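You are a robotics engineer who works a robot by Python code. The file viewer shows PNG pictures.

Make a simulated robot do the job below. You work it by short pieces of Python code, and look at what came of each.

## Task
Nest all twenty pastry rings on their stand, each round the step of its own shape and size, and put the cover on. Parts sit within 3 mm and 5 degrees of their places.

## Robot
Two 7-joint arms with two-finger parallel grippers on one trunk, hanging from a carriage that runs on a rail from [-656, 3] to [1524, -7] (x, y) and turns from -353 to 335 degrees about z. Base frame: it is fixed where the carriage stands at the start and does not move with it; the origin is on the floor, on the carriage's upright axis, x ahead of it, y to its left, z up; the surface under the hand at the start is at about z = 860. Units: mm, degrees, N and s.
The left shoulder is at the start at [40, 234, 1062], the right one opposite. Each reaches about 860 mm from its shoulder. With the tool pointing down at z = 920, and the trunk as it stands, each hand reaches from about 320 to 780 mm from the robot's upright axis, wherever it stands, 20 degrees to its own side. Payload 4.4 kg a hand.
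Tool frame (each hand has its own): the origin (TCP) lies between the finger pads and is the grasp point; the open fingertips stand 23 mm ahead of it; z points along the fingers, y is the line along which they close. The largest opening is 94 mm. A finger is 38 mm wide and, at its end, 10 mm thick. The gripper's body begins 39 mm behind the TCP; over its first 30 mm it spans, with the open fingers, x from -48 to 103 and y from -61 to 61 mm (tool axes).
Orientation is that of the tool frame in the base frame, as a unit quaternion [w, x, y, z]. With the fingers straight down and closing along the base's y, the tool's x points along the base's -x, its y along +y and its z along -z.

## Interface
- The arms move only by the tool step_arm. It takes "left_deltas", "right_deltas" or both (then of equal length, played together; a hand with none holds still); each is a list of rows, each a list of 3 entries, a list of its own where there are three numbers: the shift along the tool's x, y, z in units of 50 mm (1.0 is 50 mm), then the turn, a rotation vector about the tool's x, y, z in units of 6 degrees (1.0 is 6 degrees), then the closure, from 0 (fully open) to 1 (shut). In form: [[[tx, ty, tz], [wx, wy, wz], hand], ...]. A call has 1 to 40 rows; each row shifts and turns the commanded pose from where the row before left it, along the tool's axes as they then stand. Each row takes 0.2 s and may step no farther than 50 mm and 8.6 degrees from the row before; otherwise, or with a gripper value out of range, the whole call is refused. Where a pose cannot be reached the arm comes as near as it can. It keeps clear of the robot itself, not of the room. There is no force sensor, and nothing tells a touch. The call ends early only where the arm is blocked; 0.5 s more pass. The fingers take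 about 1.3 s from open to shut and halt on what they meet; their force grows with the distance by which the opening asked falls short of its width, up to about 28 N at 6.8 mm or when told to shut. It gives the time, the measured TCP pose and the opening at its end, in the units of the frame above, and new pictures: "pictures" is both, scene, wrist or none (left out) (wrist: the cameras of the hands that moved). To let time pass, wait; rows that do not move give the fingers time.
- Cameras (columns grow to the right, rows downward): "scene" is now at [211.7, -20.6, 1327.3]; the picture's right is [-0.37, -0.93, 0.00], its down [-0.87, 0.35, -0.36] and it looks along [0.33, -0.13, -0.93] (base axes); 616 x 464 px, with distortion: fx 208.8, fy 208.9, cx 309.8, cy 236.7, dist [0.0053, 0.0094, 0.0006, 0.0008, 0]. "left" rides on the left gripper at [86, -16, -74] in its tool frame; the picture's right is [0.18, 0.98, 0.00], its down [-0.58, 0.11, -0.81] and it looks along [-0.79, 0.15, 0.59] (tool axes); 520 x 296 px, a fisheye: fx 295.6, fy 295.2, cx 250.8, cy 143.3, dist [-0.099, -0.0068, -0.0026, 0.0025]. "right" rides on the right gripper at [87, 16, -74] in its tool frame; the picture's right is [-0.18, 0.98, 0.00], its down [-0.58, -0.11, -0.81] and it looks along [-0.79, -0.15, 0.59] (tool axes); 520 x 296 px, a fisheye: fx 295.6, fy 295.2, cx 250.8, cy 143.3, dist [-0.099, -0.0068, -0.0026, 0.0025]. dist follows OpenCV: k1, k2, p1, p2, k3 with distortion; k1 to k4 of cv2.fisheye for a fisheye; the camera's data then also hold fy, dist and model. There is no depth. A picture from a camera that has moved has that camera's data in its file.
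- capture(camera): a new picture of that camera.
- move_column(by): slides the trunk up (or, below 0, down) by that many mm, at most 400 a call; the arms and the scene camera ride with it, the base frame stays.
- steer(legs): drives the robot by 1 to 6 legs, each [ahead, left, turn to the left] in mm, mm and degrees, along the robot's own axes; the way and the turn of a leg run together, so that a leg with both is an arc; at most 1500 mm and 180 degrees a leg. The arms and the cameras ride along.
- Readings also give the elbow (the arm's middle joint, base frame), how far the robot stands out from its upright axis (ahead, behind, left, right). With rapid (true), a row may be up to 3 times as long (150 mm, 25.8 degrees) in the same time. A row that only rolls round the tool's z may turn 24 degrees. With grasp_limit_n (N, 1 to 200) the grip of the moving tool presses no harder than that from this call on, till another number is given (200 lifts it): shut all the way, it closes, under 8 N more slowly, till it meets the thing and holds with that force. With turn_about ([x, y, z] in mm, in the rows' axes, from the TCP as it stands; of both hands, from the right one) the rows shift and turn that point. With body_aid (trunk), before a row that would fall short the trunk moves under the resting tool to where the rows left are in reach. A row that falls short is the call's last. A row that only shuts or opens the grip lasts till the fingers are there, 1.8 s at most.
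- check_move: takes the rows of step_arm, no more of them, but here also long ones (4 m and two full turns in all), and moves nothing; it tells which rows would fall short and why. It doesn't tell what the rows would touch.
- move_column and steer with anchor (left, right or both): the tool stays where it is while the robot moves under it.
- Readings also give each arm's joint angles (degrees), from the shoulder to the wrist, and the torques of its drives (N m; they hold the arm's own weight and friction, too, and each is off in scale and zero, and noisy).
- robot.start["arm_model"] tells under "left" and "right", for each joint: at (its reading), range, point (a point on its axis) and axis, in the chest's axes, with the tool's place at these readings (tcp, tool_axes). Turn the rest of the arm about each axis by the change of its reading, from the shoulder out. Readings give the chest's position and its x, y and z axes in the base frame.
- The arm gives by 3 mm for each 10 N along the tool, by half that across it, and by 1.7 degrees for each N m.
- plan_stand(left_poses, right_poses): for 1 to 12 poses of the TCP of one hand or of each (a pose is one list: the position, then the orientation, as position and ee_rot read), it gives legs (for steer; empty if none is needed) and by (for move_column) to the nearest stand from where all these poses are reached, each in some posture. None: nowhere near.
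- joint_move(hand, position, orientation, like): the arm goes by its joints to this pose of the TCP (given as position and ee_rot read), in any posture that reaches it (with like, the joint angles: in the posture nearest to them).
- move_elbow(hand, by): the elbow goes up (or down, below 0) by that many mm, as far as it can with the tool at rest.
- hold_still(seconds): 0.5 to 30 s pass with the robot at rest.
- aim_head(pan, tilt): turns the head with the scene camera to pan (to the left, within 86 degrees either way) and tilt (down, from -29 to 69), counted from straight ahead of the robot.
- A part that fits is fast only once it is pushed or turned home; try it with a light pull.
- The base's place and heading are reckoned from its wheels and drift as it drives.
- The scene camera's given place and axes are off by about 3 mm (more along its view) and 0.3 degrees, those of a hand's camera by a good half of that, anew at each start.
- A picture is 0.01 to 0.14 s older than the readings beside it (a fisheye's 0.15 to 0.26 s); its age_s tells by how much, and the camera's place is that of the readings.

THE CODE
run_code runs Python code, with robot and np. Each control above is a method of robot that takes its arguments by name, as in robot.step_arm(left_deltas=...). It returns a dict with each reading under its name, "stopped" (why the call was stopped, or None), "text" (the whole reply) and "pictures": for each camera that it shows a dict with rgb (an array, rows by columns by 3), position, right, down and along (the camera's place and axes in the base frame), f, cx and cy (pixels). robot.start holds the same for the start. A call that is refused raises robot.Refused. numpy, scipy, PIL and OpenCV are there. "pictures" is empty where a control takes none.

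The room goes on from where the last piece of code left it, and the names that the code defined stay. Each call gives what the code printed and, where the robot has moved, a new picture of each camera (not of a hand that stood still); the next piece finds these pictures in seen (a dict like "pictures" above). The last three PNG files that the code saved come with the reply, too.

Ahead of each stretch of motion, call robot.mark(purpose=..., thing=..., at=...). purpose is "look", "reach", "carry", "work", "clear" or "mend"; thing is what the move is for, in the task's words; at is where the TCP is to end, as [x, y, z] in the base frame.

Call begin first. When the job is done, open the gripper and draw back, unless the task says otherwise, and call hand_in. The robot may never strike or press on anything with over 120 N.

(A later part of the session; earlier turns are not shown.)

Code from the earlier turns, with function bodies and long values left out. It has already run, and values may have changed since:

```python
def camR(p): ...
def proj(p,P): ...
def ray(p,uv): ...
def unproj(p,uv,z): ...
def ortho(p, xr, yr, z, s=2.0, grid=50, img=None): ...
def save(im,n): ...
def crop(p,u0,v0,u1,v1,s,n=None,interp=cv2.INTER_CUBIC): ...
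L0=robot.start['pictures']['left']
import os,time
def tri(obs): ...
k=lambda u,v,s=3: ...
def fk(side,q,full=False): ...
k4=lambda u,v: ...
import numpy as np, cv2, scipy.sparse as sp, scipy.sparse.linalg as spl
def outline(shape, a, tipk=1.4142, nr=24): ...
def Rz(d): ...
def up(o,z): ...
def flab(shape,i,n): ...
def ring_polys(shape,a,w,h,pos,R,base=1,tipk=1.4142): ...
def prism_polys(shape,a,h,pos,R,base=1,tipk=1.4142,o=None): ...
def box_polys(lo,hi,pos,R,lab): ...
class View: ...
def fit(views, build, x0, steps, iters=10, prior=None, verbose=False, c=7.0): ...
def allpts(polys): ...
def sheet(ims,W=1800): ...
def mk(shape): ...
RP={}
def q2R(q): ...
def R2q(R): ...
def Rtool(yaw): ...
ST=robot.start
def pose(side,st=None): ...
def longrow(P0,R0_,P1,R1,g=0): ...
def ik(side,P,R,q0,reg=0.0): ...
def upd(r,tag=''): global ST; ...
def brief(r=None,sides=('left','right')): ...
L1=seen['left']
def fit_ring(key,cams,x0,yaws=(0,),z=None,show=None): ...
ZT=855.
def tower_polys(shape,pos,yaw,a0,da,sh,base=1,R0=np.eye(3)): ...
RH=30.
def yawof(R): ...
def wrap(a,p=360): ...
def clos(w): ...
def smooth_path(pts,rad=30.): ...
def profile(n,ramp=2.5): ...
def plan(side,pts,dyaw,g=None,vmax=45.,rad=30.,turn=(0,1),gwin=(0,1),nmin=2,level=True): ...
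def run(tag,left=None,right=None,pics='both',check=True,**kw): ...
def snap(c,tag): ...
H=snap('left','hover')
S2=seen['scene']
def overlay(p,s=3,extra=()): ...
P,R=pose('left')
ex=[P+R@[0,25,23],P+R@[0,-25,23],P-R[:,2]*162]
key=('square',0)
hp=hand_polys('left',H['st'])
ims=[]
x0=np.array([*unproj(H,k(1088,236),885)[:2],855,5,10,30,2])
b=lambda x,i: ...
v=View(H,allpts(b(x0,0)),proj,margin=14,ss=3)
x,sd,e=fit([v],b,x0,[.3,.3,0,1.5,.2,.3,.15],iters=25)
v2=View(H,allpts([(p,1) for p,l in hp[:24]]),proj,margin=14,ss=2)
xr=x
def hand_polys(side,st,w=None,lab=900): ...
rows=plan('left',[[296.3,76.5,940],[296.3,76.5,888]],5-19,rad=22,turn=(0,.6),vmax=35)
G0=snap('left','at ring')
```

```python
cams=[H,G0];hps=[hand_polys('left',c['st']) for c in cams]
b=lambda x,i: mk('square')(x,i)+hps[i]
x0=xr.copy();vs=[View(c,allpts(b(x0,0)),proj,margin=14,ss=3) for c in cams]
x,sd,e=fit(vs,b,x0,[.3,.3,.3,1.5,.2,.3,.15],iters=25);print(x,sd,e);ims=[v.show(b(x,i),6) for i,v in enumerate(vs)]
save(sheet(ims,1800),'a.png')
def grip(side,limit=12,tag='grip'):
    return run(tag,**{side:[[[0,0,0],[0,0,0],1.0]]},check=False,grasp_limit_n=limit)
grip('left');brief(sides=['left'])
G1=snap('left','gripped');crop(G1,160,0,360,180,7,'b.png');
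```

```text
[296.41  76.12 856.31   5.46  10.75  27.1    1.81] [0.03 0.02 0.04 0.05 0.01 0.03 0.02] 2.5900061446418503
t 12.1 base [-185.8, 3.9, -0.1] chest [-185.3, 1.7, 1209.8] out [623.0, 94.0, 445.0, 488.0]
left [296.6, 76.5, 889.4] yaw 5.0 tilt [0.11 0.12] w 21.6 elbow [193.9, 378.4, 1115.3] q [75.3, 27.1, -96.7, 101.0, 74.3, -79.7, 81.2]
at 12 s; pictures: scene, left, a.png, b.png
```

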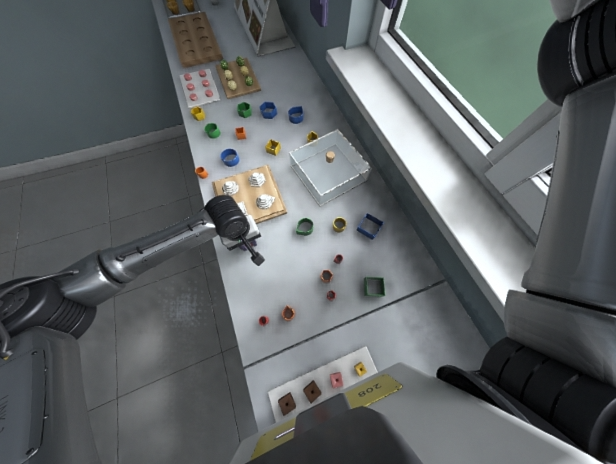

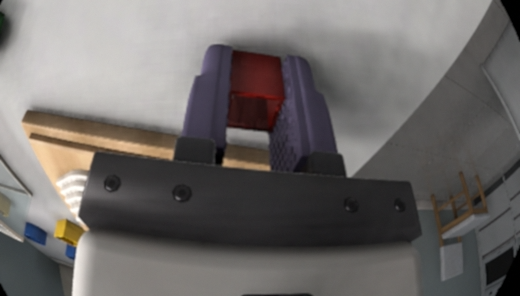

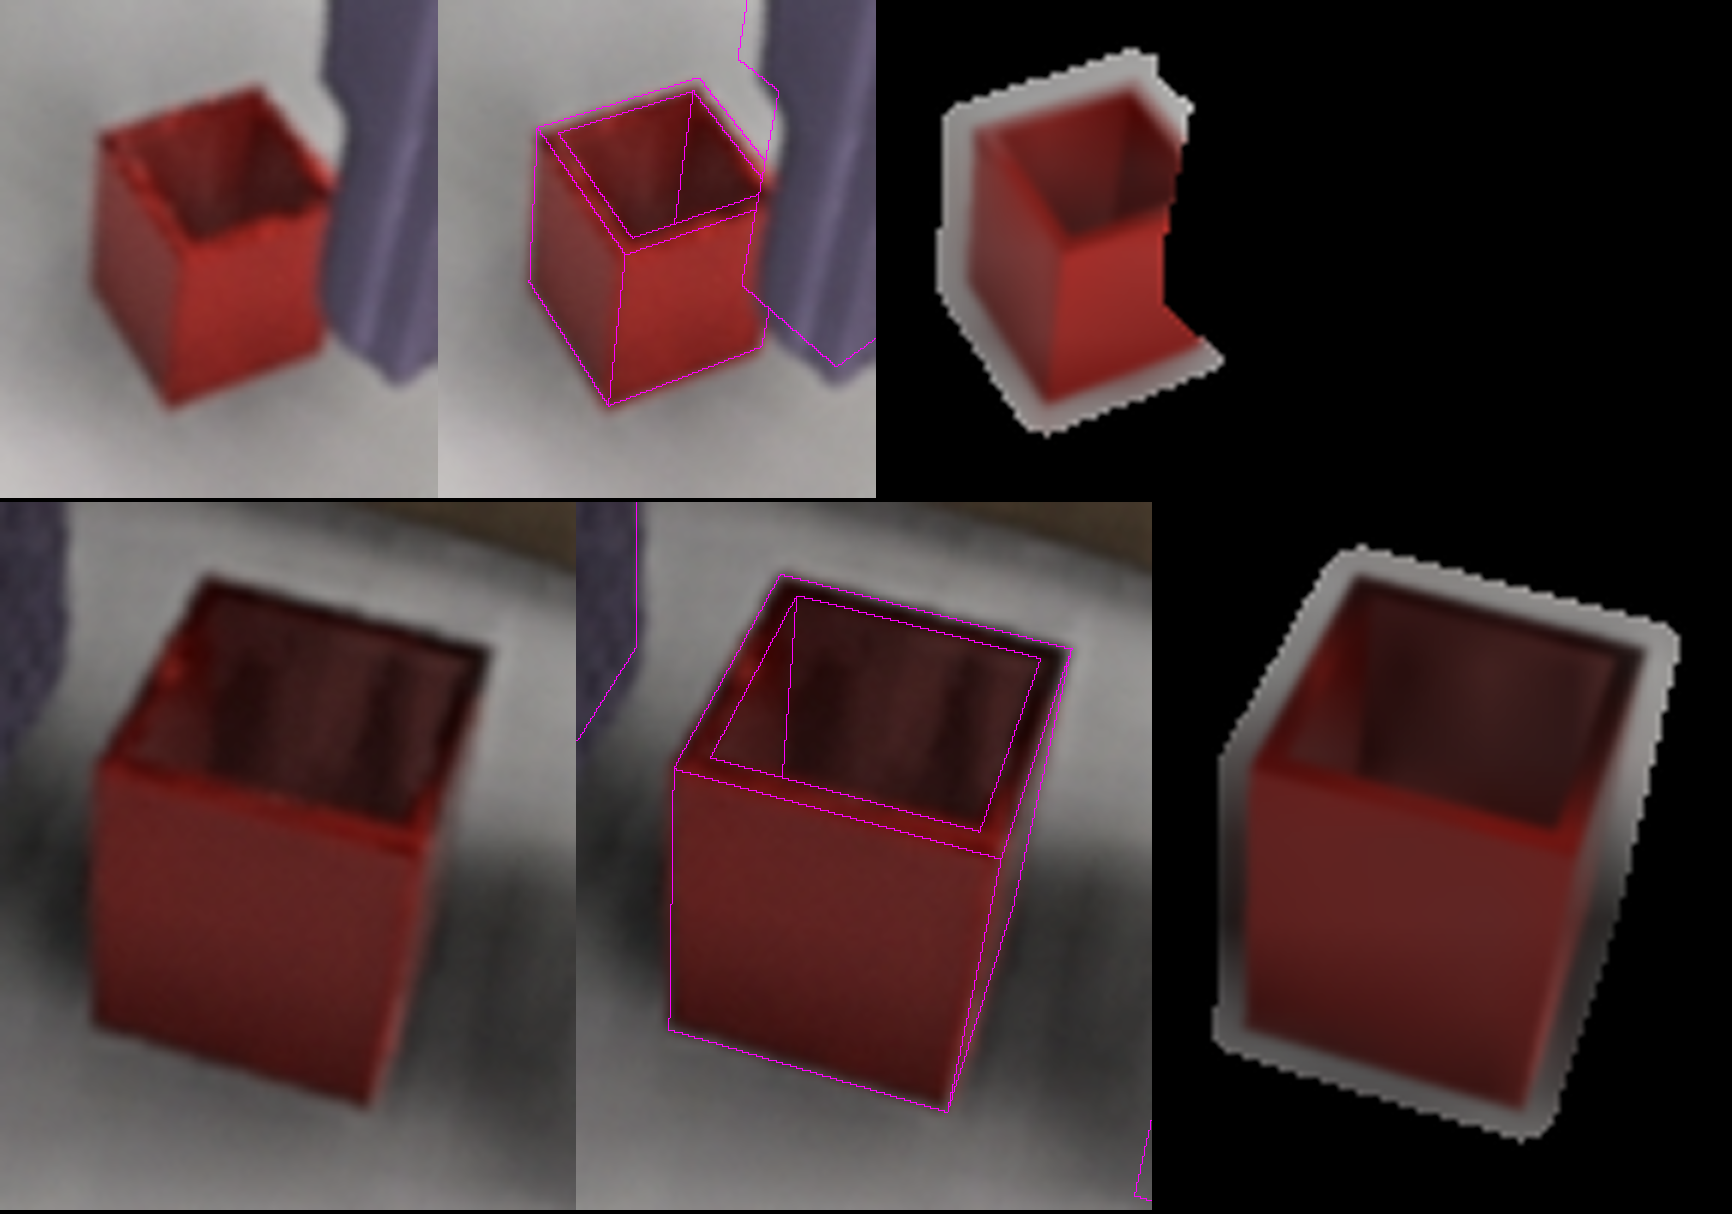

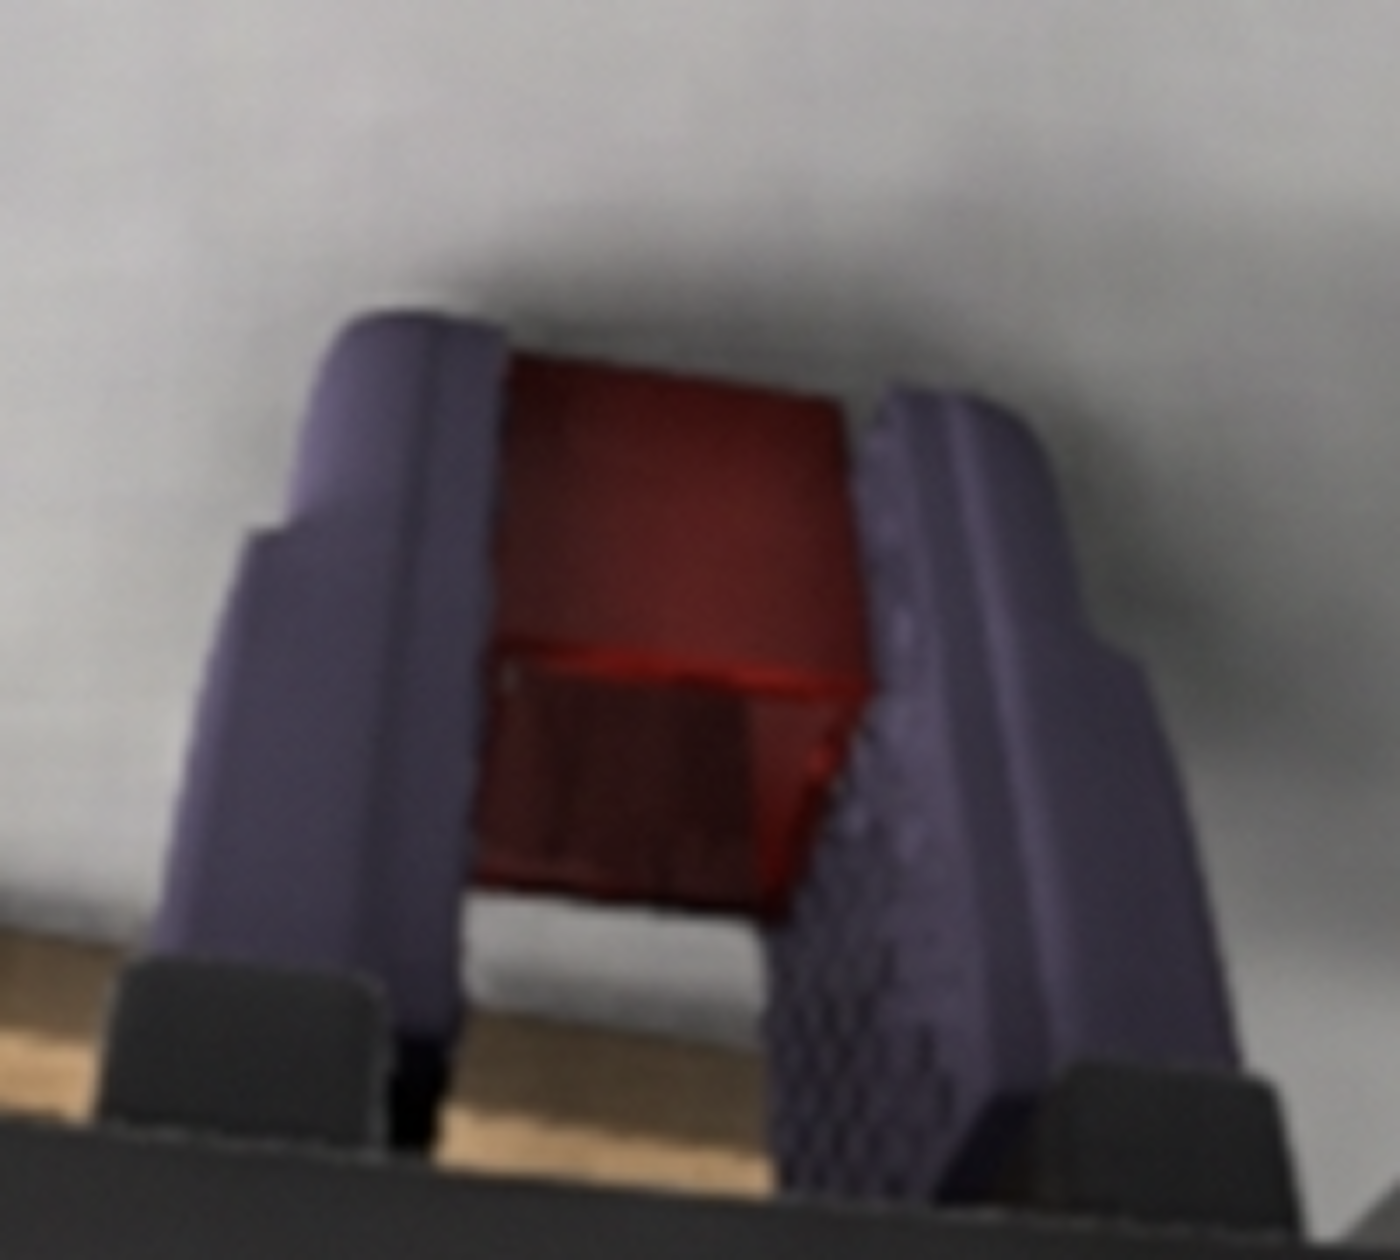

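```python
robot.mark(purpose='carry',thing='red square ring',at=[412,80,927])
rows=plan('left',[[296.5,76.5,955],[412,80,955],[412,80,950]],-1-5,rad=30,turn=(.2,.9));print(len(rows))
run('carry red square',left=rows);brief(sides=['left'])
T0=snap('left','over tower');crop(T0,0,0,520,190,3.5,'a.png');
```

```text
6
t 13.7 base [-185.8, 3.9, -0.1] chest [-185.3, 1.5, 1209.4] out [649.0, 94.0, 407.0, 488.0]
left [410.5, 81.0, 948.5] yaw -0.8 tilt [-0.23  0.  ] w 21.6 elbow [213.0, 334.9, 1152.7] q [81.1, 20.4, -91.9, 77.6, 83.0, -83.5, 57.0]
at 14 s; pictures: scene, left, a.png
```

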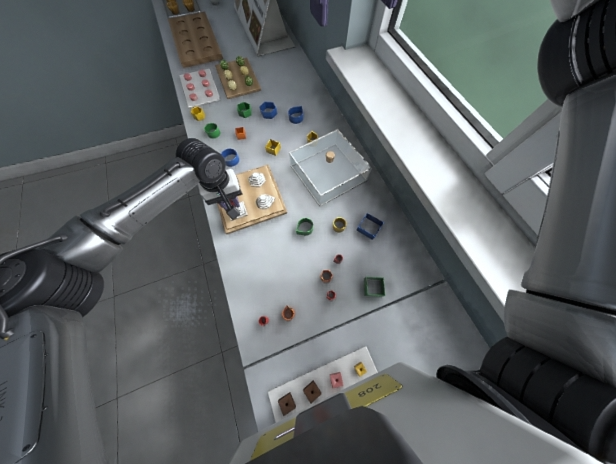

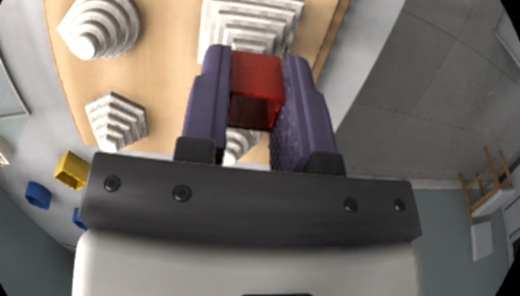

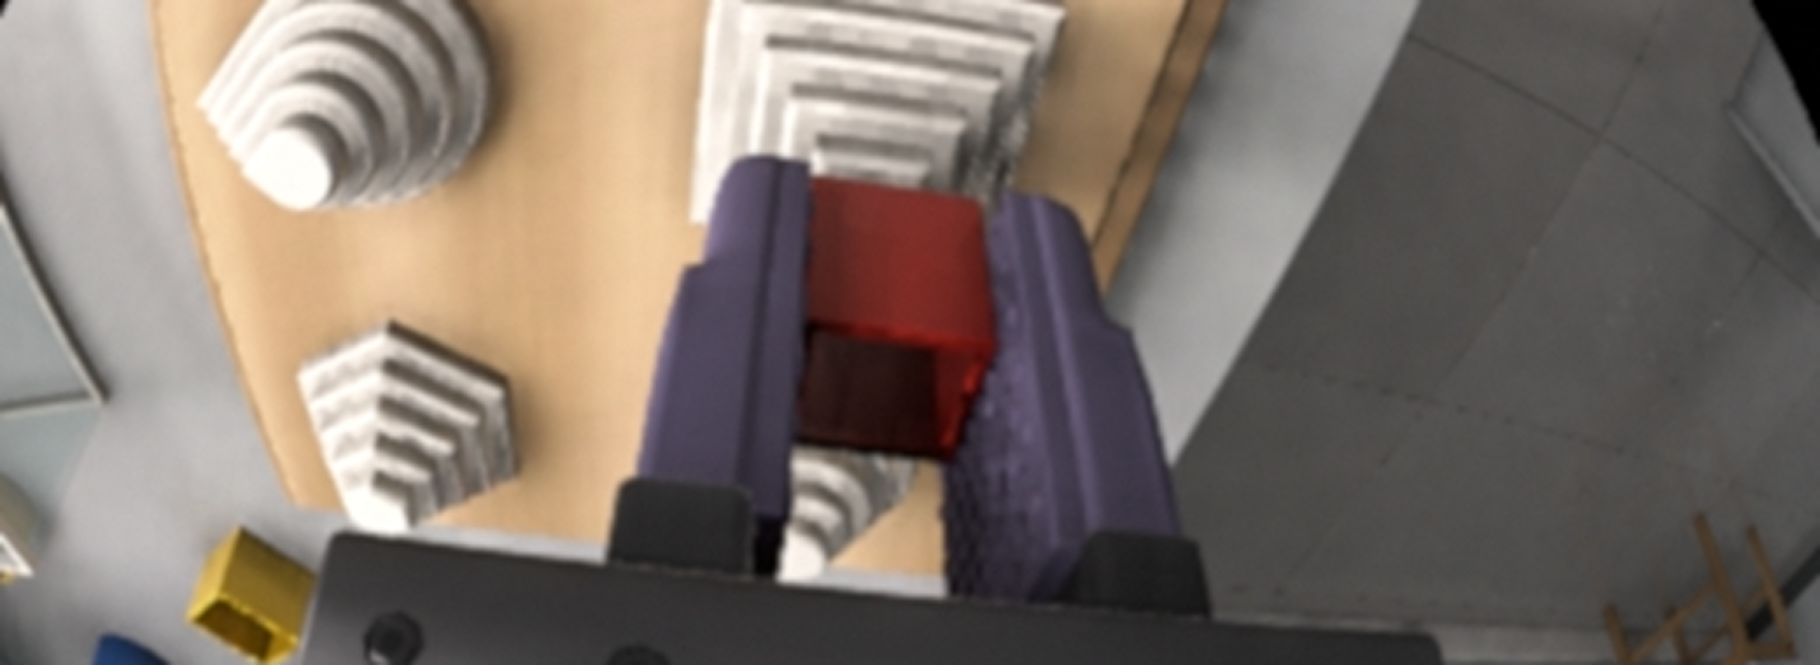

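```python
def stretch(im,lo=60,hi=255,g=1.6): return (np.clip((im.astype(float)-lo)/(hi-lo),0,1)**g*255).astype(np.uint8)
a=crop(stretch(T0['rgb']),45,0,165,160,8);b_=crop(stretch(T0['rgb']),190,0,315,160,8)
save(np.hstack([a,b_]),'a.png')
```

```text
at 14 s; pictures: a.png
```

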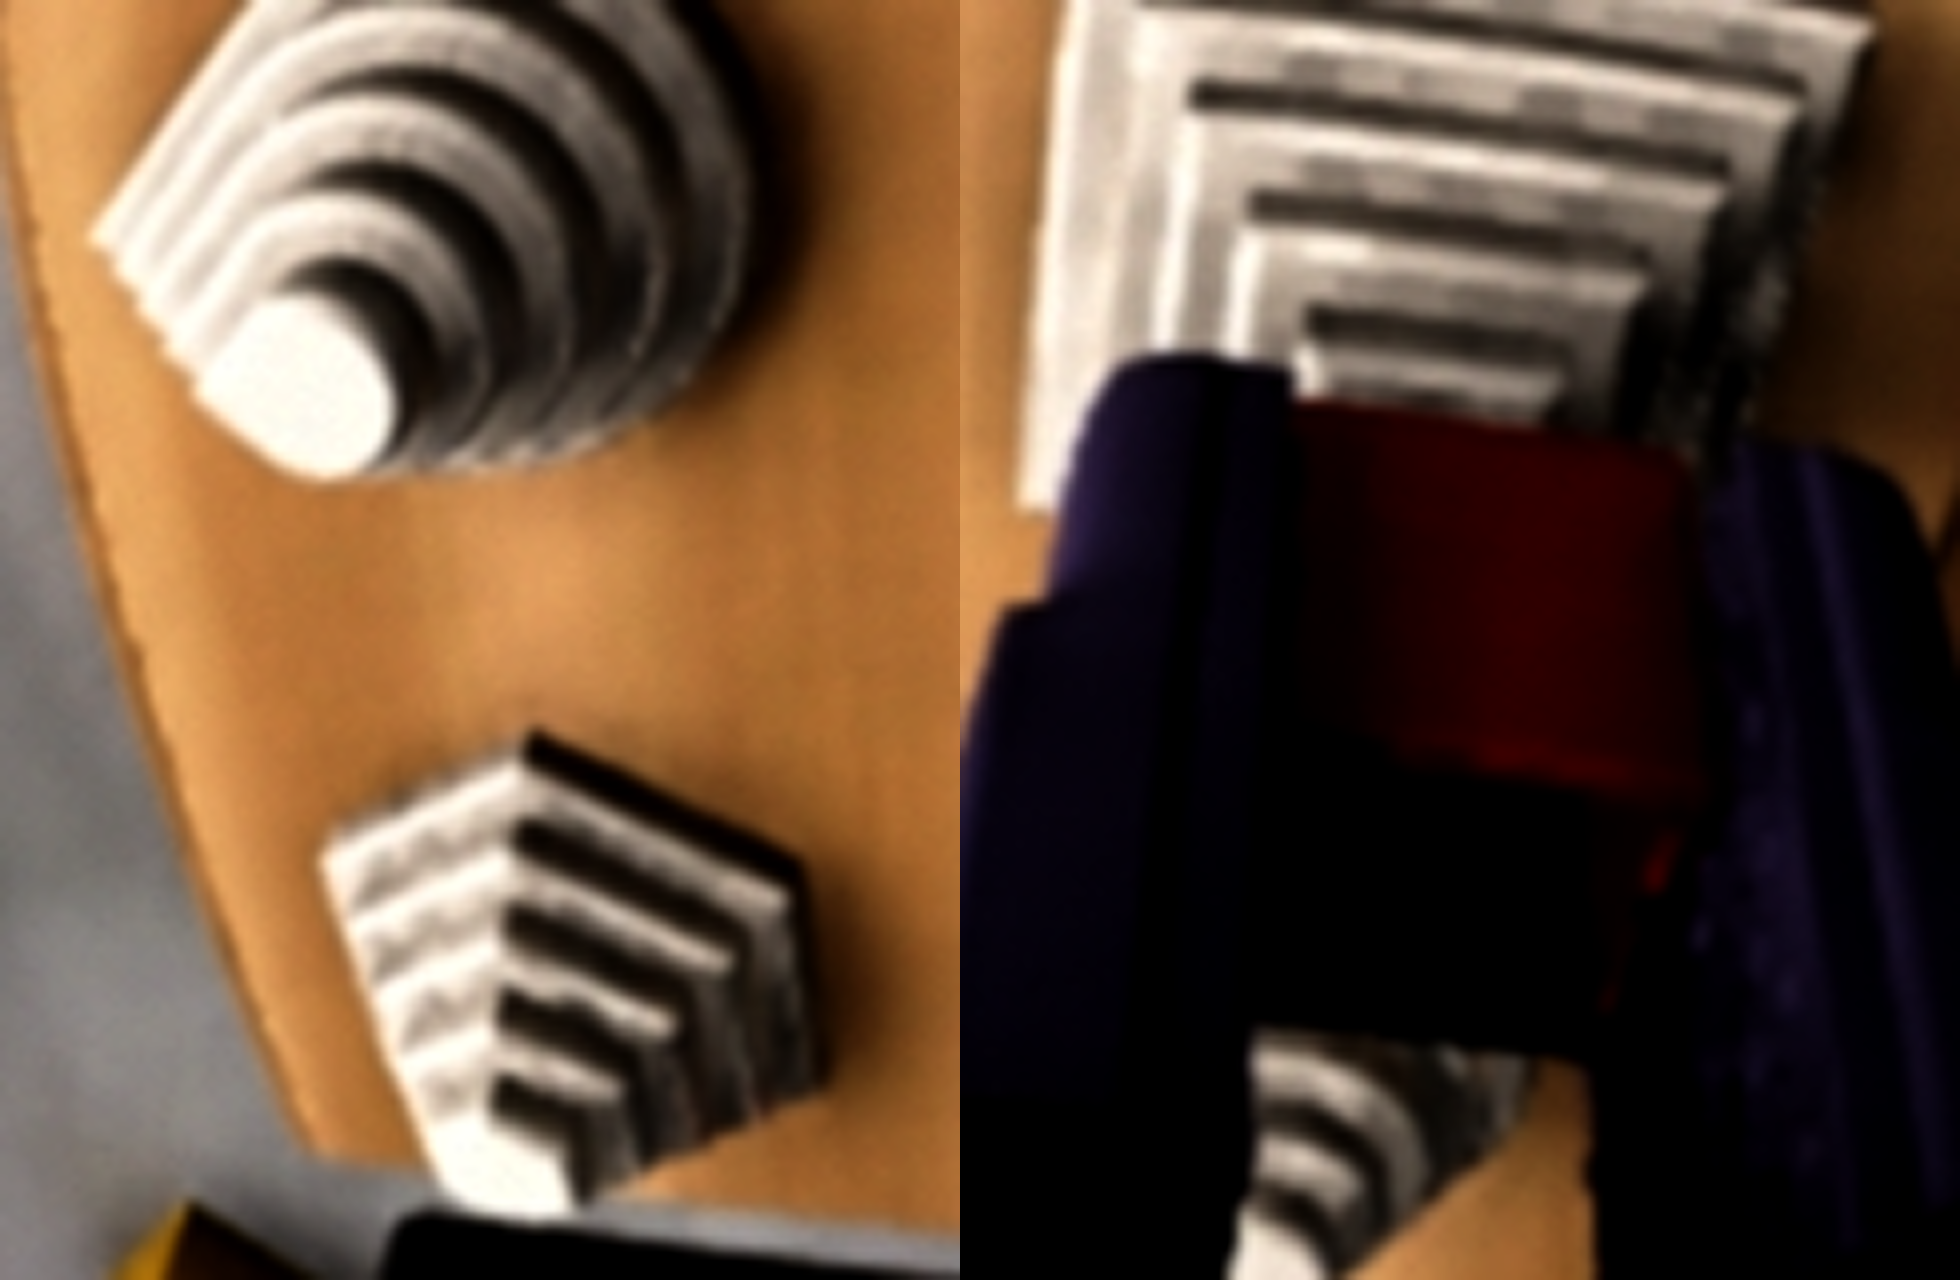

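```python
def step_polys(shape,a,h,cw,ch,pos,R,base):
    o=outline(shape,a);o2=outline(shape,a-cw);n=len(o);T=lambda X:X@R.T+pos
    ob,om,ot=T(up(o,0)),T(up(o,h-ch)),T(up(o2,h));P=[(ot,base)]
    for k in range(n):
        j=(k+1)%n;l=flab(shape,k,n)
        P.append((np.array([ob[k],ob[j],om[j],om[k]]),base+1+l))
        if ch>0.01:P.append((np.array([om[k],om[j],ot[j],ot[k]]),base+7+l))
    return P
TOFF={'square':(-1,1,0),'round':(1,1,0),'hex':(1,-1,30),'drop':(-1,-1,-90)}
def tower_pose(shape,x,pitch,R=None):
    R=Rz(x[3]) if R is None else R;o=TOFF[shape];return np.array(x[:3])+R@[o[0]*pitch/2,o[1]*pitch/2,0],R@Rz(o[2])
def tower2(shape,pos,R,g,base,share=False):
    P=[]
    for j in range(5):P+=step_polys(shape,g[1]-g[2]*j,g[3],g[4],g[5],pos+R[:,2]*g[3]*j,R,base+(0 if share else 14*j))
    return P
SH=['square','round','hex','drop']
def stand_polys(x,g,which=SH,R=None):
    P=[]
    for s in which:P+=tower2(s,*tower_pose(s,x,g[0],R),g,1+SH.index(s)*80)
    return P
# held ring as an occluder
P,R=pose('left',T0['st']);heldocc=[(p,900) for p,l in ring_polys('square',11,2,28,P+[0,0,-33],Rz(yawof(R)))]
hp=hand_polys('left',T0['st'])+heldocc
x0=np.array([458,34,871,-0.5, 93,26.5,4.75,6,1,1.]);res={};ims=[]
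for s in('square','drop','hex'):
    b=lambda x,i:stand_polys(x[:4],x[4:],[s])+hp
    v=View(T0,allpts(b(x0,0)),proj,margin=10,ss=3);ims.append(v.show(b(x0,0),5,False))
save(sheet(ims,1800),'a.png')
```

```text
at 14 s; pictures: a.png
```

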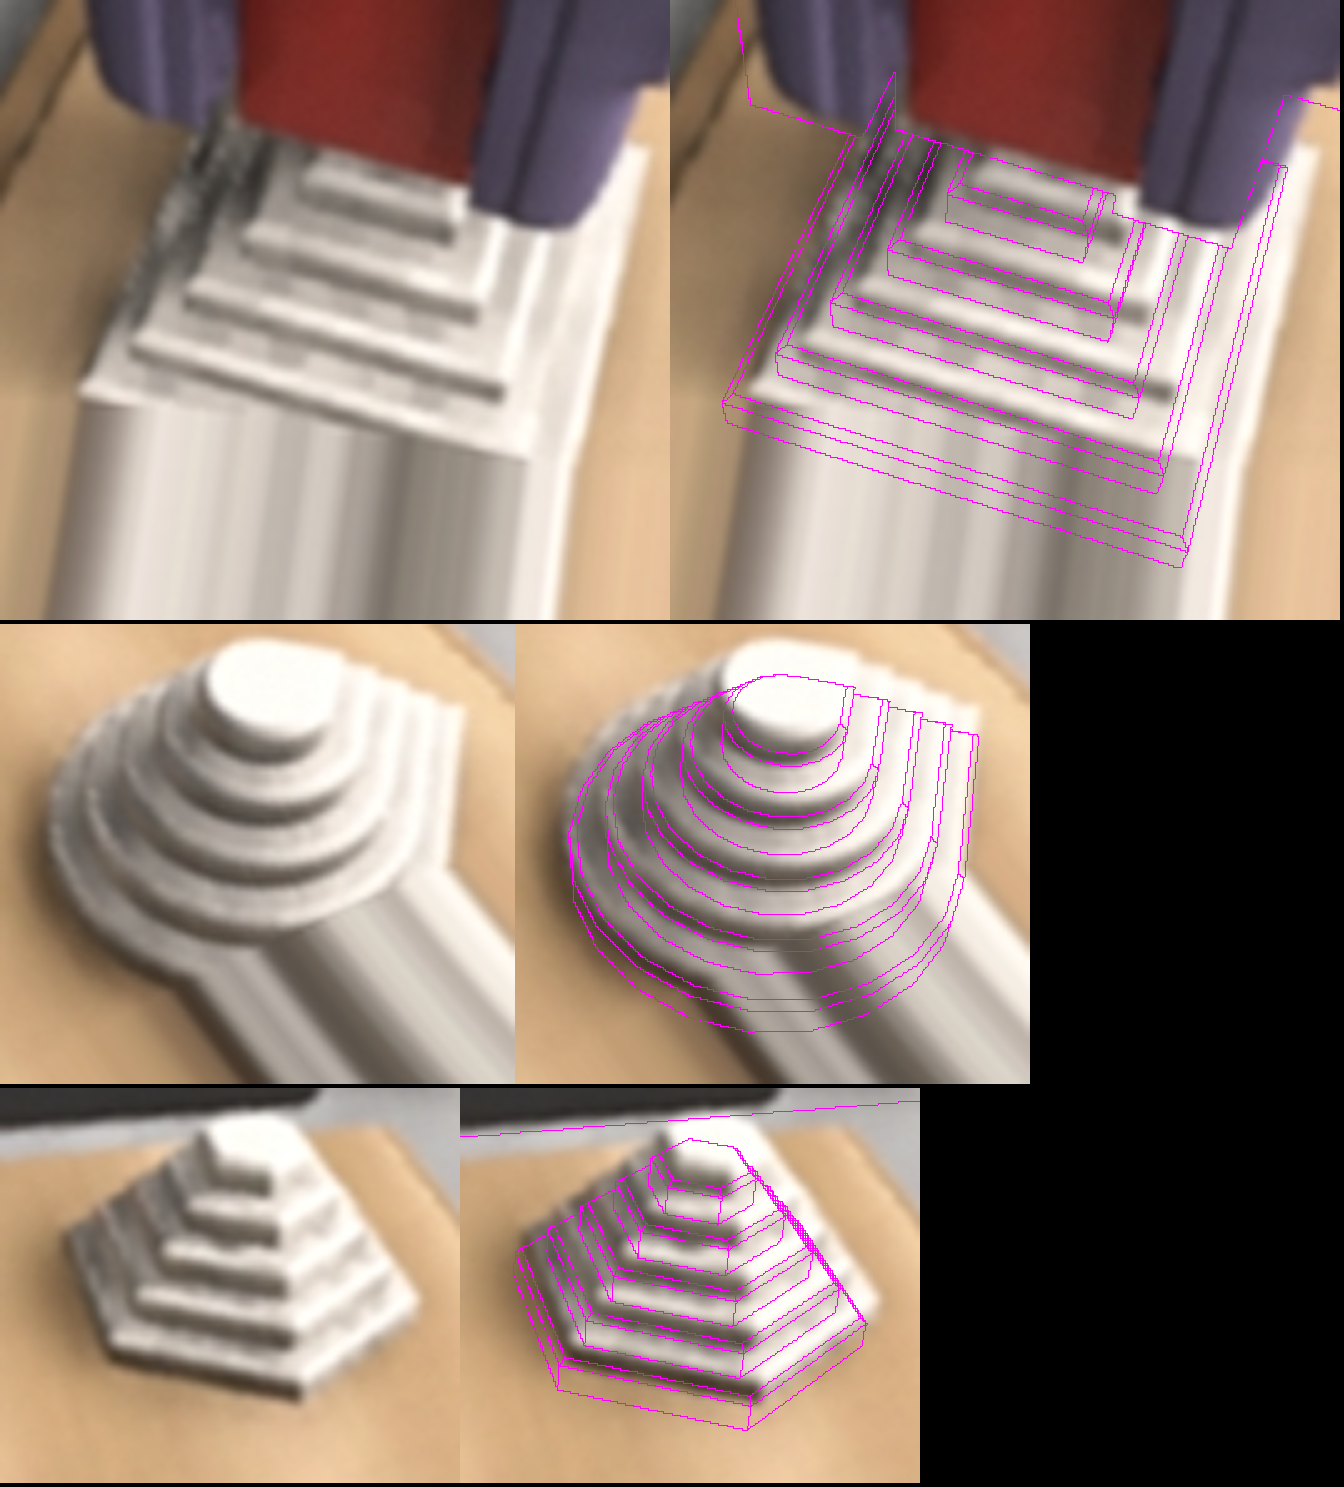

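```python
x0=np.array([463,32,871,-0.5, 93,27,4.7,6,1,1.2])
wh=['square','drop','hex','round']
b=lambda x,i:stand_polys(x[:4],x[4:],[wh[i]])+hp
vs=[View(T0,allpts(b(x0,i)),proj,margin=8,ss=3,cell=20) for i in range(4)]
t=time.time()
x,sd,e=fit(vs,b,x0,[.3,.3,0,.3,.3,.2,.06,.1,0,0],iters=14,c=10);print(x,sd,e,time.time()-t)
x,sd,e=fit(vs,b,x,[.3,.3,0,.3,.3,.2,.06,.1,.2,.3],iters=10,c=10);print(x,sd,e,time.time()-t)
xs=x.copy()
save(sheet([v.show(b(x,i),5) for i,v in enumerate(vs[:3])],2000),'a.png')
for n,(a,b_) in dict(low=((390,104),(82,337)),mid=((374,128),(65,373)),top=((395,178),(88,413))).items():
    print(n,tri([(H,k(*a)),(G0,k(*b_))]))
```

```text
[463.4   30.67 871.    -1.08  93.54  27.42   4.68   5.93   1.     1.2 ] [0.03 0.02 0.   0.01 0.02 0.02 0.01 0.01 0.   0.  ] 4.988821395520669 8.690558195114136
[464.07  30.68 871.    -1.16  93.79  27.86   4.7    5.88   1.99   1.17] [0.03 0.02 0.   0.01 0.02 0.02 0.01 0.01 0.02 0.03] 4.850638635144215 23.583114862442017
low (array([354.6, -70.6, 857.8]), [0.8, 0.8])
mid (array([354.8, -70.9, 868.2]), [1.0, 1.0])
top (array([361.3, -61.9, 873.8]), [0.4, 0.4])
at 14 s; pictures: a.png
```

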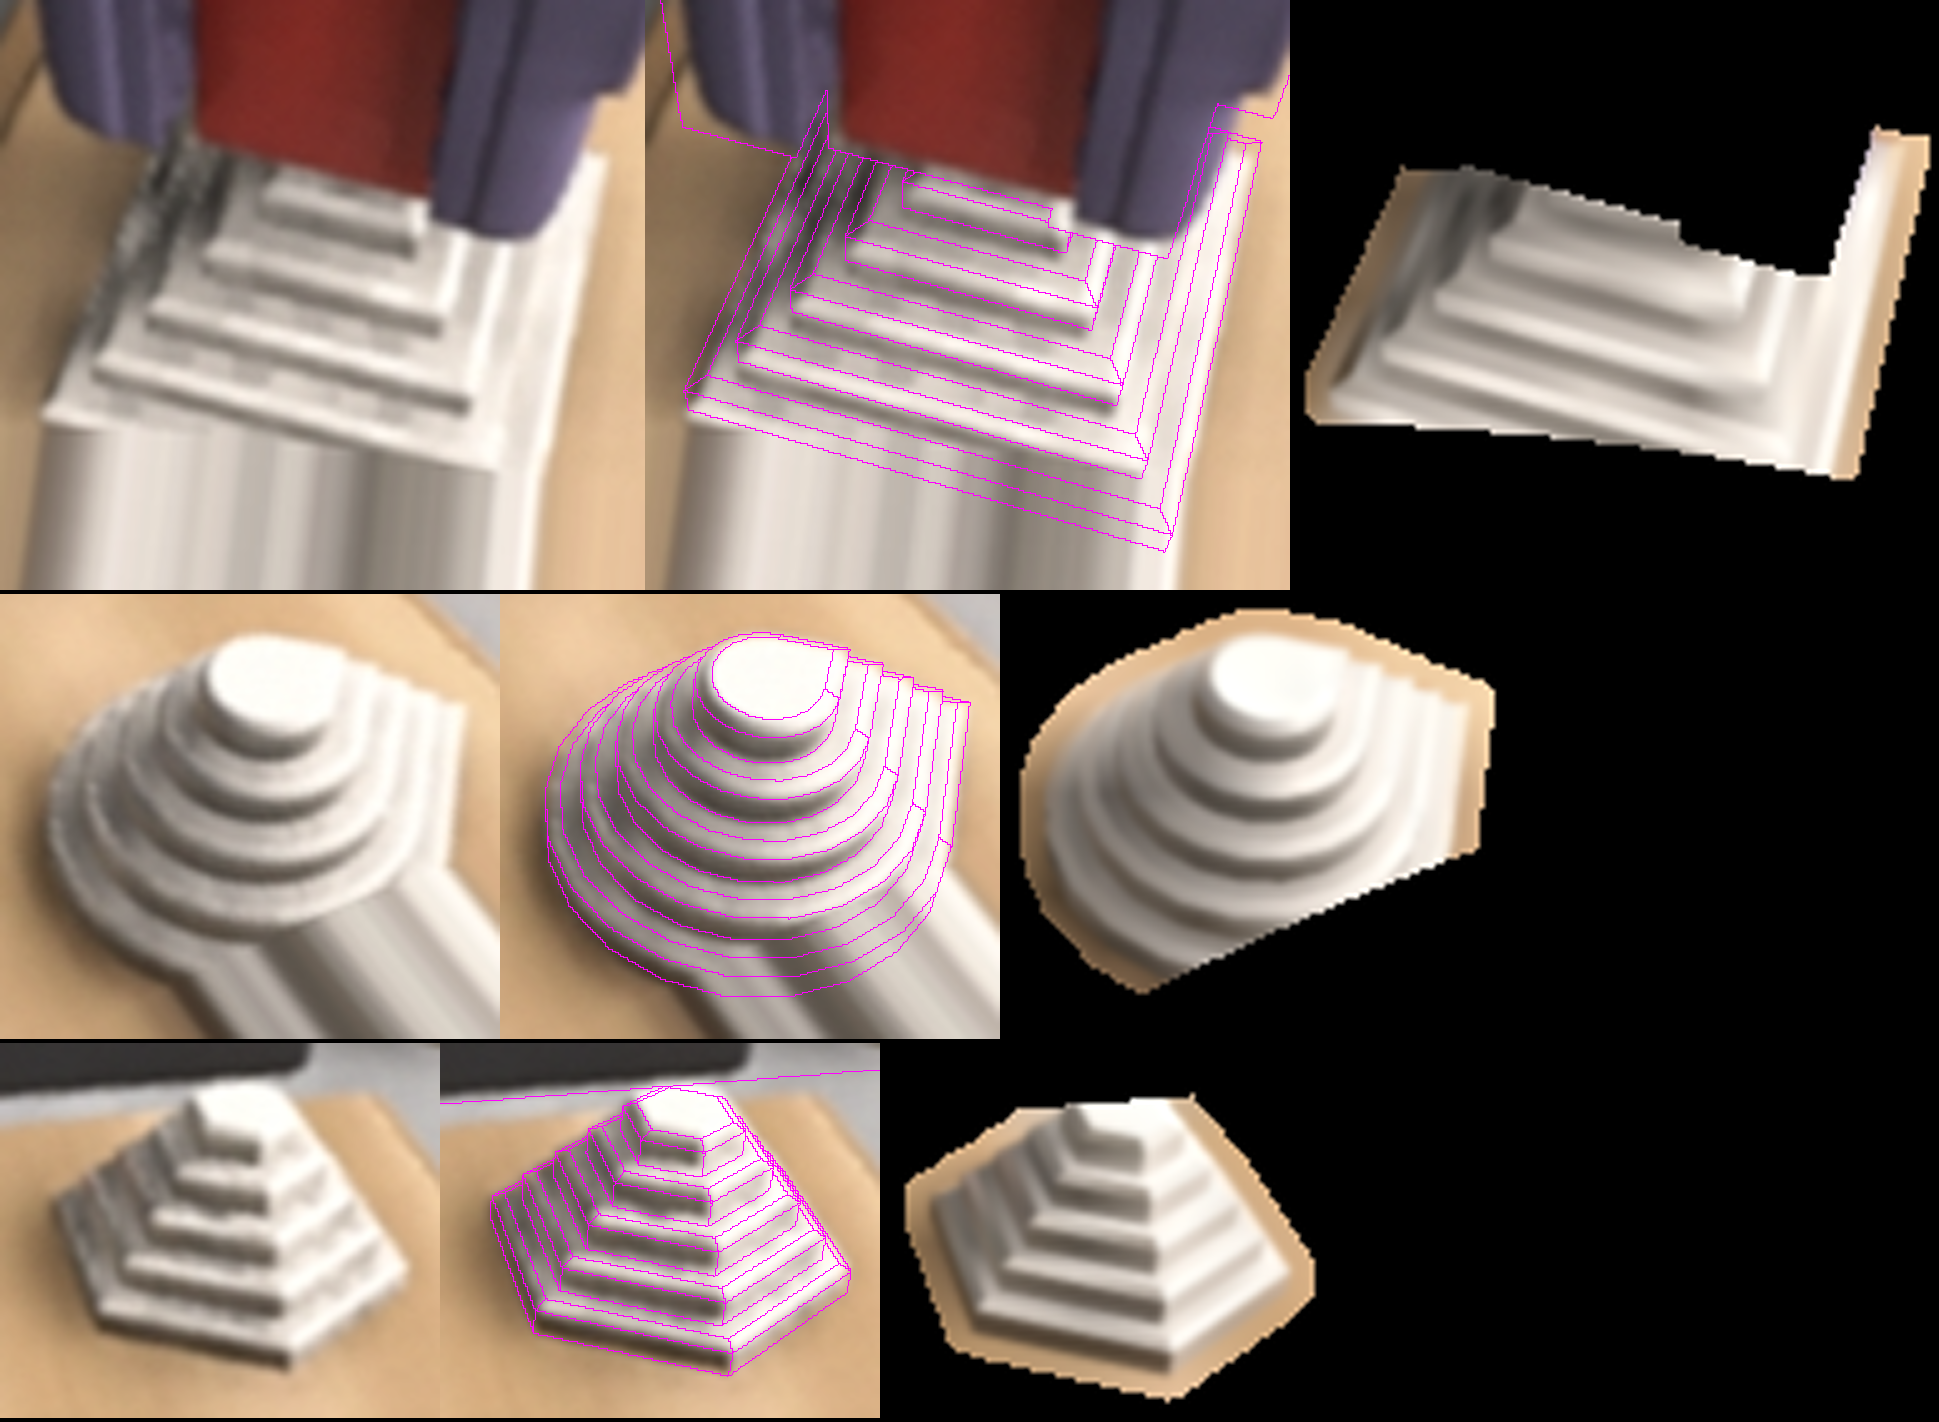

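```python
def esf(img,p0,p1,half=5):
    # edge profile between two rough points, in original pixels
    g=img.astype(float)@[.3,.55,.15];p0=np.array(p0,float);p1=np.array(p1,float);U=np.arange(int(p0[0]),int(p1[0]));pts=[]
    for u in U:
        vc=int(round(np.interp(u,[p0[0],p1[0]],[p0[1],p1[1]])));col=g[vc-half:vc+half+1,u];d=np.abs(np.diff(col));d=np.where(d>d.max()*.1,d,0);pts.append(vc-half+.5+(d*np.arange(len(d))).sum()/d.sum())
    c=np.polyfit(U,pts,2);D=[];Vv=[]
    for u in U:
        vc=np.polyval(c,u);vs_=np.arange(int(vc)-half,int(vc)+half+2);D+=list(vs_-vc);Vv+=list(g[vs_,u])
    D=np.array(D);Vv=np.array(Vv);bins=np.arange(-4,4.1,.5)
    return np.array([Vv[np.abs(D-b_)<.25].mean() for b_ in bins]),np.polyval(c,[U[5],U[-5]]),np.std(pts-np.polyval(c,U))
for nm,p in(('T0',T0),('G0',G0),('H',H),('L0',L0),('L1',L1)):
    print(nm,*esf(p['rgb'],(122,154),(170,159)) if nm in('T0',) else esf(p['rgb'],(228,166),(266,170)))
print('T0b',*esf(T0['rgb'],(228,166),(266,170)))
crop(T0,50,10,150,70,18,'a.png',cv2.INTER_NEAREST);
```

```text
T0 [191.79 193.59 194.16 195.09 193.25 189.14 177.66 160.25 134.4  107.45  80.71  60.15  50.18  46.87  47.89  49.71  50.65] [154.78 159.55] 0.1399426403659306
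G0 [114.65 129.17 128.78 135.77 135.45 136.97 133.42 128.83 116.43 104.18  85.34  68.16  54.45  43.67  40.76  39.89  40.49] [166.67 168.71] 0.20113421882202348
H [227.48 207.06 233.19 209.57 234.62 207.19 218.44 181.08 166.57 126.34  97.05  71.48  54.61  51.83  52.87  55.42  57.63] [166.93 169.56] 0.21571446538245162
L0 [45.9  45.58 46.46 46.88 48.68 50.21 49.79 50.78 47.   45.91 43.71 44.08 44.57 46.59 47.72 49.05 49.33] [167.32 170.02] 0.40874161476194504
L1 [44.86 45.43 45.02 46.5  47.61 47.33 47.02 42.99 39.65 34.41 32.   30.33 31.33 32.52 33.64 34.8  34.94] [167.56 170.24] 0.36591850870410014
T0b [194.92 196.99 194.86 195.31 191.45 183.35 171.25 149.85 125.38  97.9   72.9   55.63  47.66  46.05  47.54  49.4   50.46] [166.75 169.91] 0.13384482755540644
at 14 s; pictures: a.png
```

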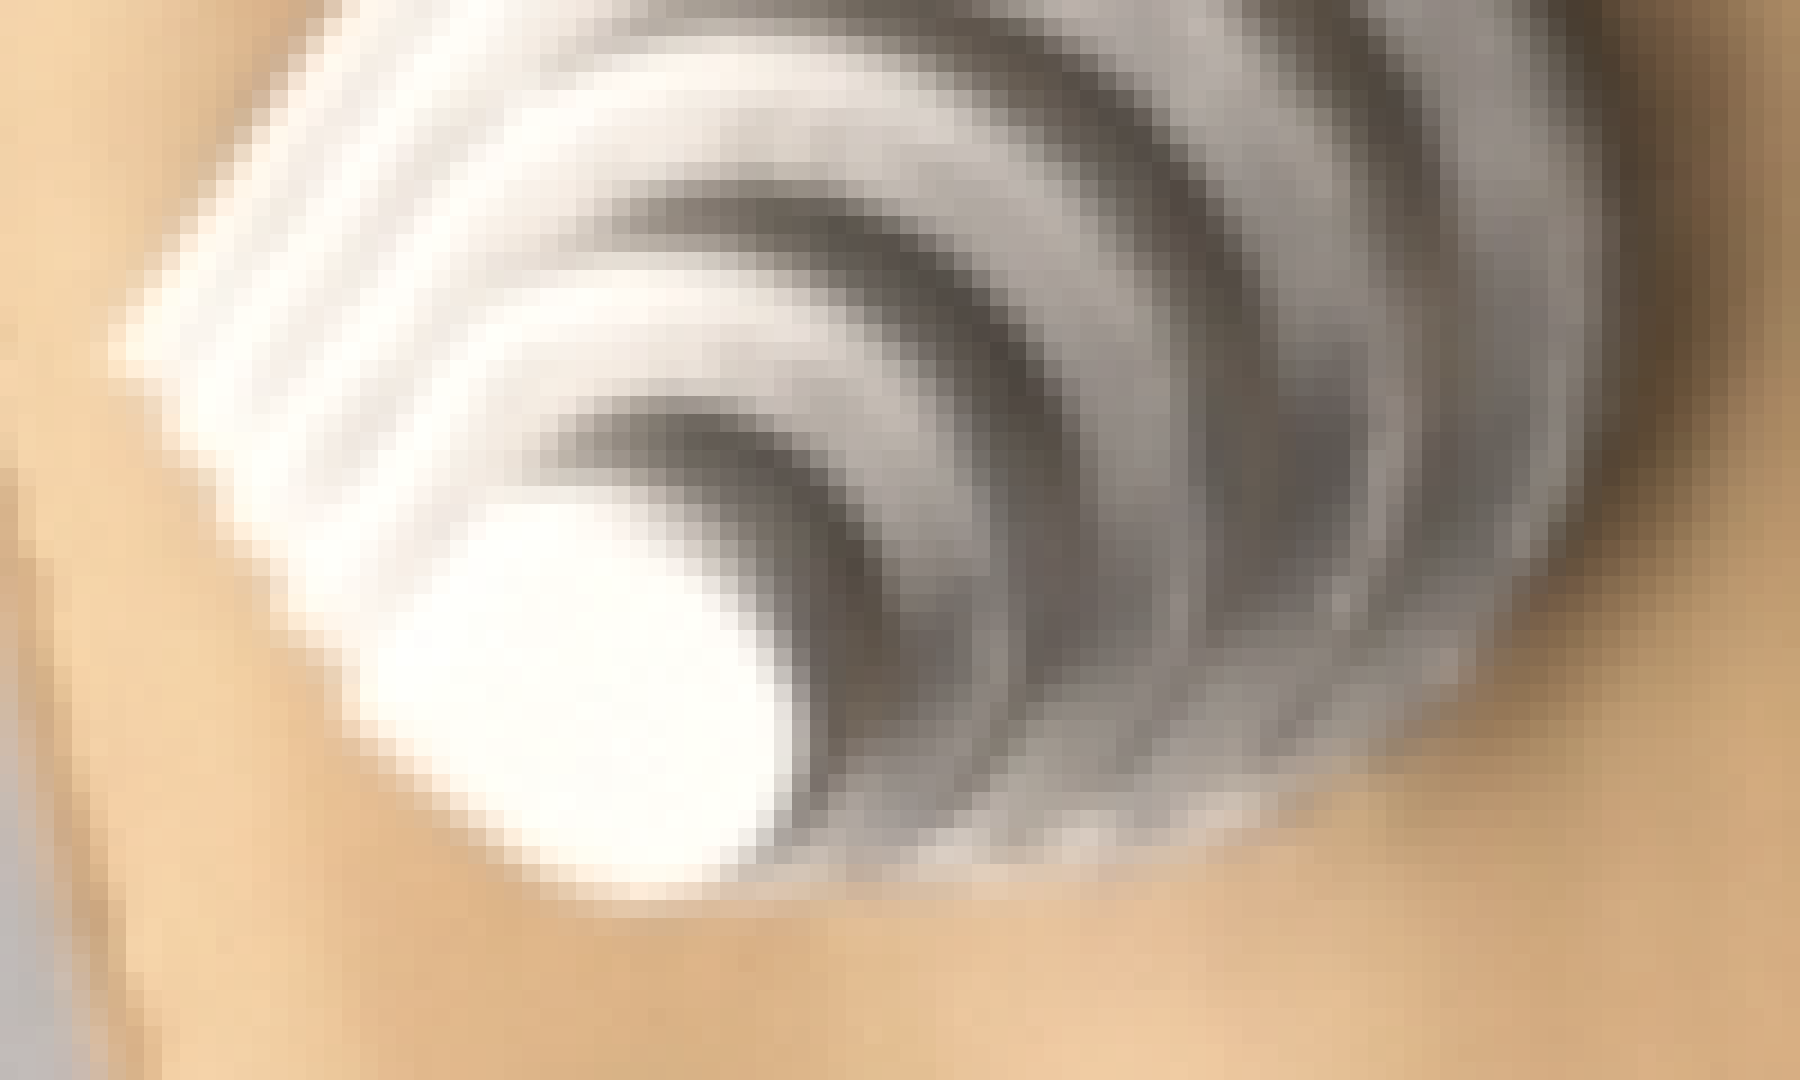

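```python
def rescale(x,z,o):
    s=(o[2]-z)/(o[2]-x[2]);y=x.copy();y[:3]=o+(x[:3]-o)*s;y[4:]*=s;return y
x1=rescale(xs,873,T0['position']);print(x1)
vs=[View(T0,allpts(b(x1,i)),proj,margin=8,ss=3,cell=24,sig=.85) for i in range(3)]
outs=[]
for cw,ch in((0,0),(.8,1.5),(1.2,2.5),(1.5,1.5)):
    x0=x1.copy();x0[8:]=cw,ch;x0[5]-=.3
    x,sd,e=fit(vs,b,x0,[.3,.3,0,.3,.3,.2,.06,.1,.2*(cw>0),.3*(cw>0)],iters=12,c=10);print(x,e);outs.append(x)
save(sheet([v.show(b(outs[2],i),7,False) for i,v in enumerate(vs[:3])],2000),'a.png')
```

```text
[462.23  31.13 873.    -1.16  92.55  27.49   4.64   5.8    1.96   1.15]
[460.38  31.09 873.    -1.14  91.48  26.68   4.69   5.96   0.     0.  ] 6.010683135676285
[462.13  31.15 873.    -1.35  92.56  27.57   4.72   5.9    2.11   1.15] 5.043136210165093
[462.14  31.16 873.    -1.34  92.54  27.56   4.71   5.89   2.09   1.15] 5.040820130857672
[462.13  31.16 873.    -1.35  92.6   27.58   4.73   5.9    2.14   1.16] 5.040105152952405
at 14 s; pictures: none, as the robot has not moved
```

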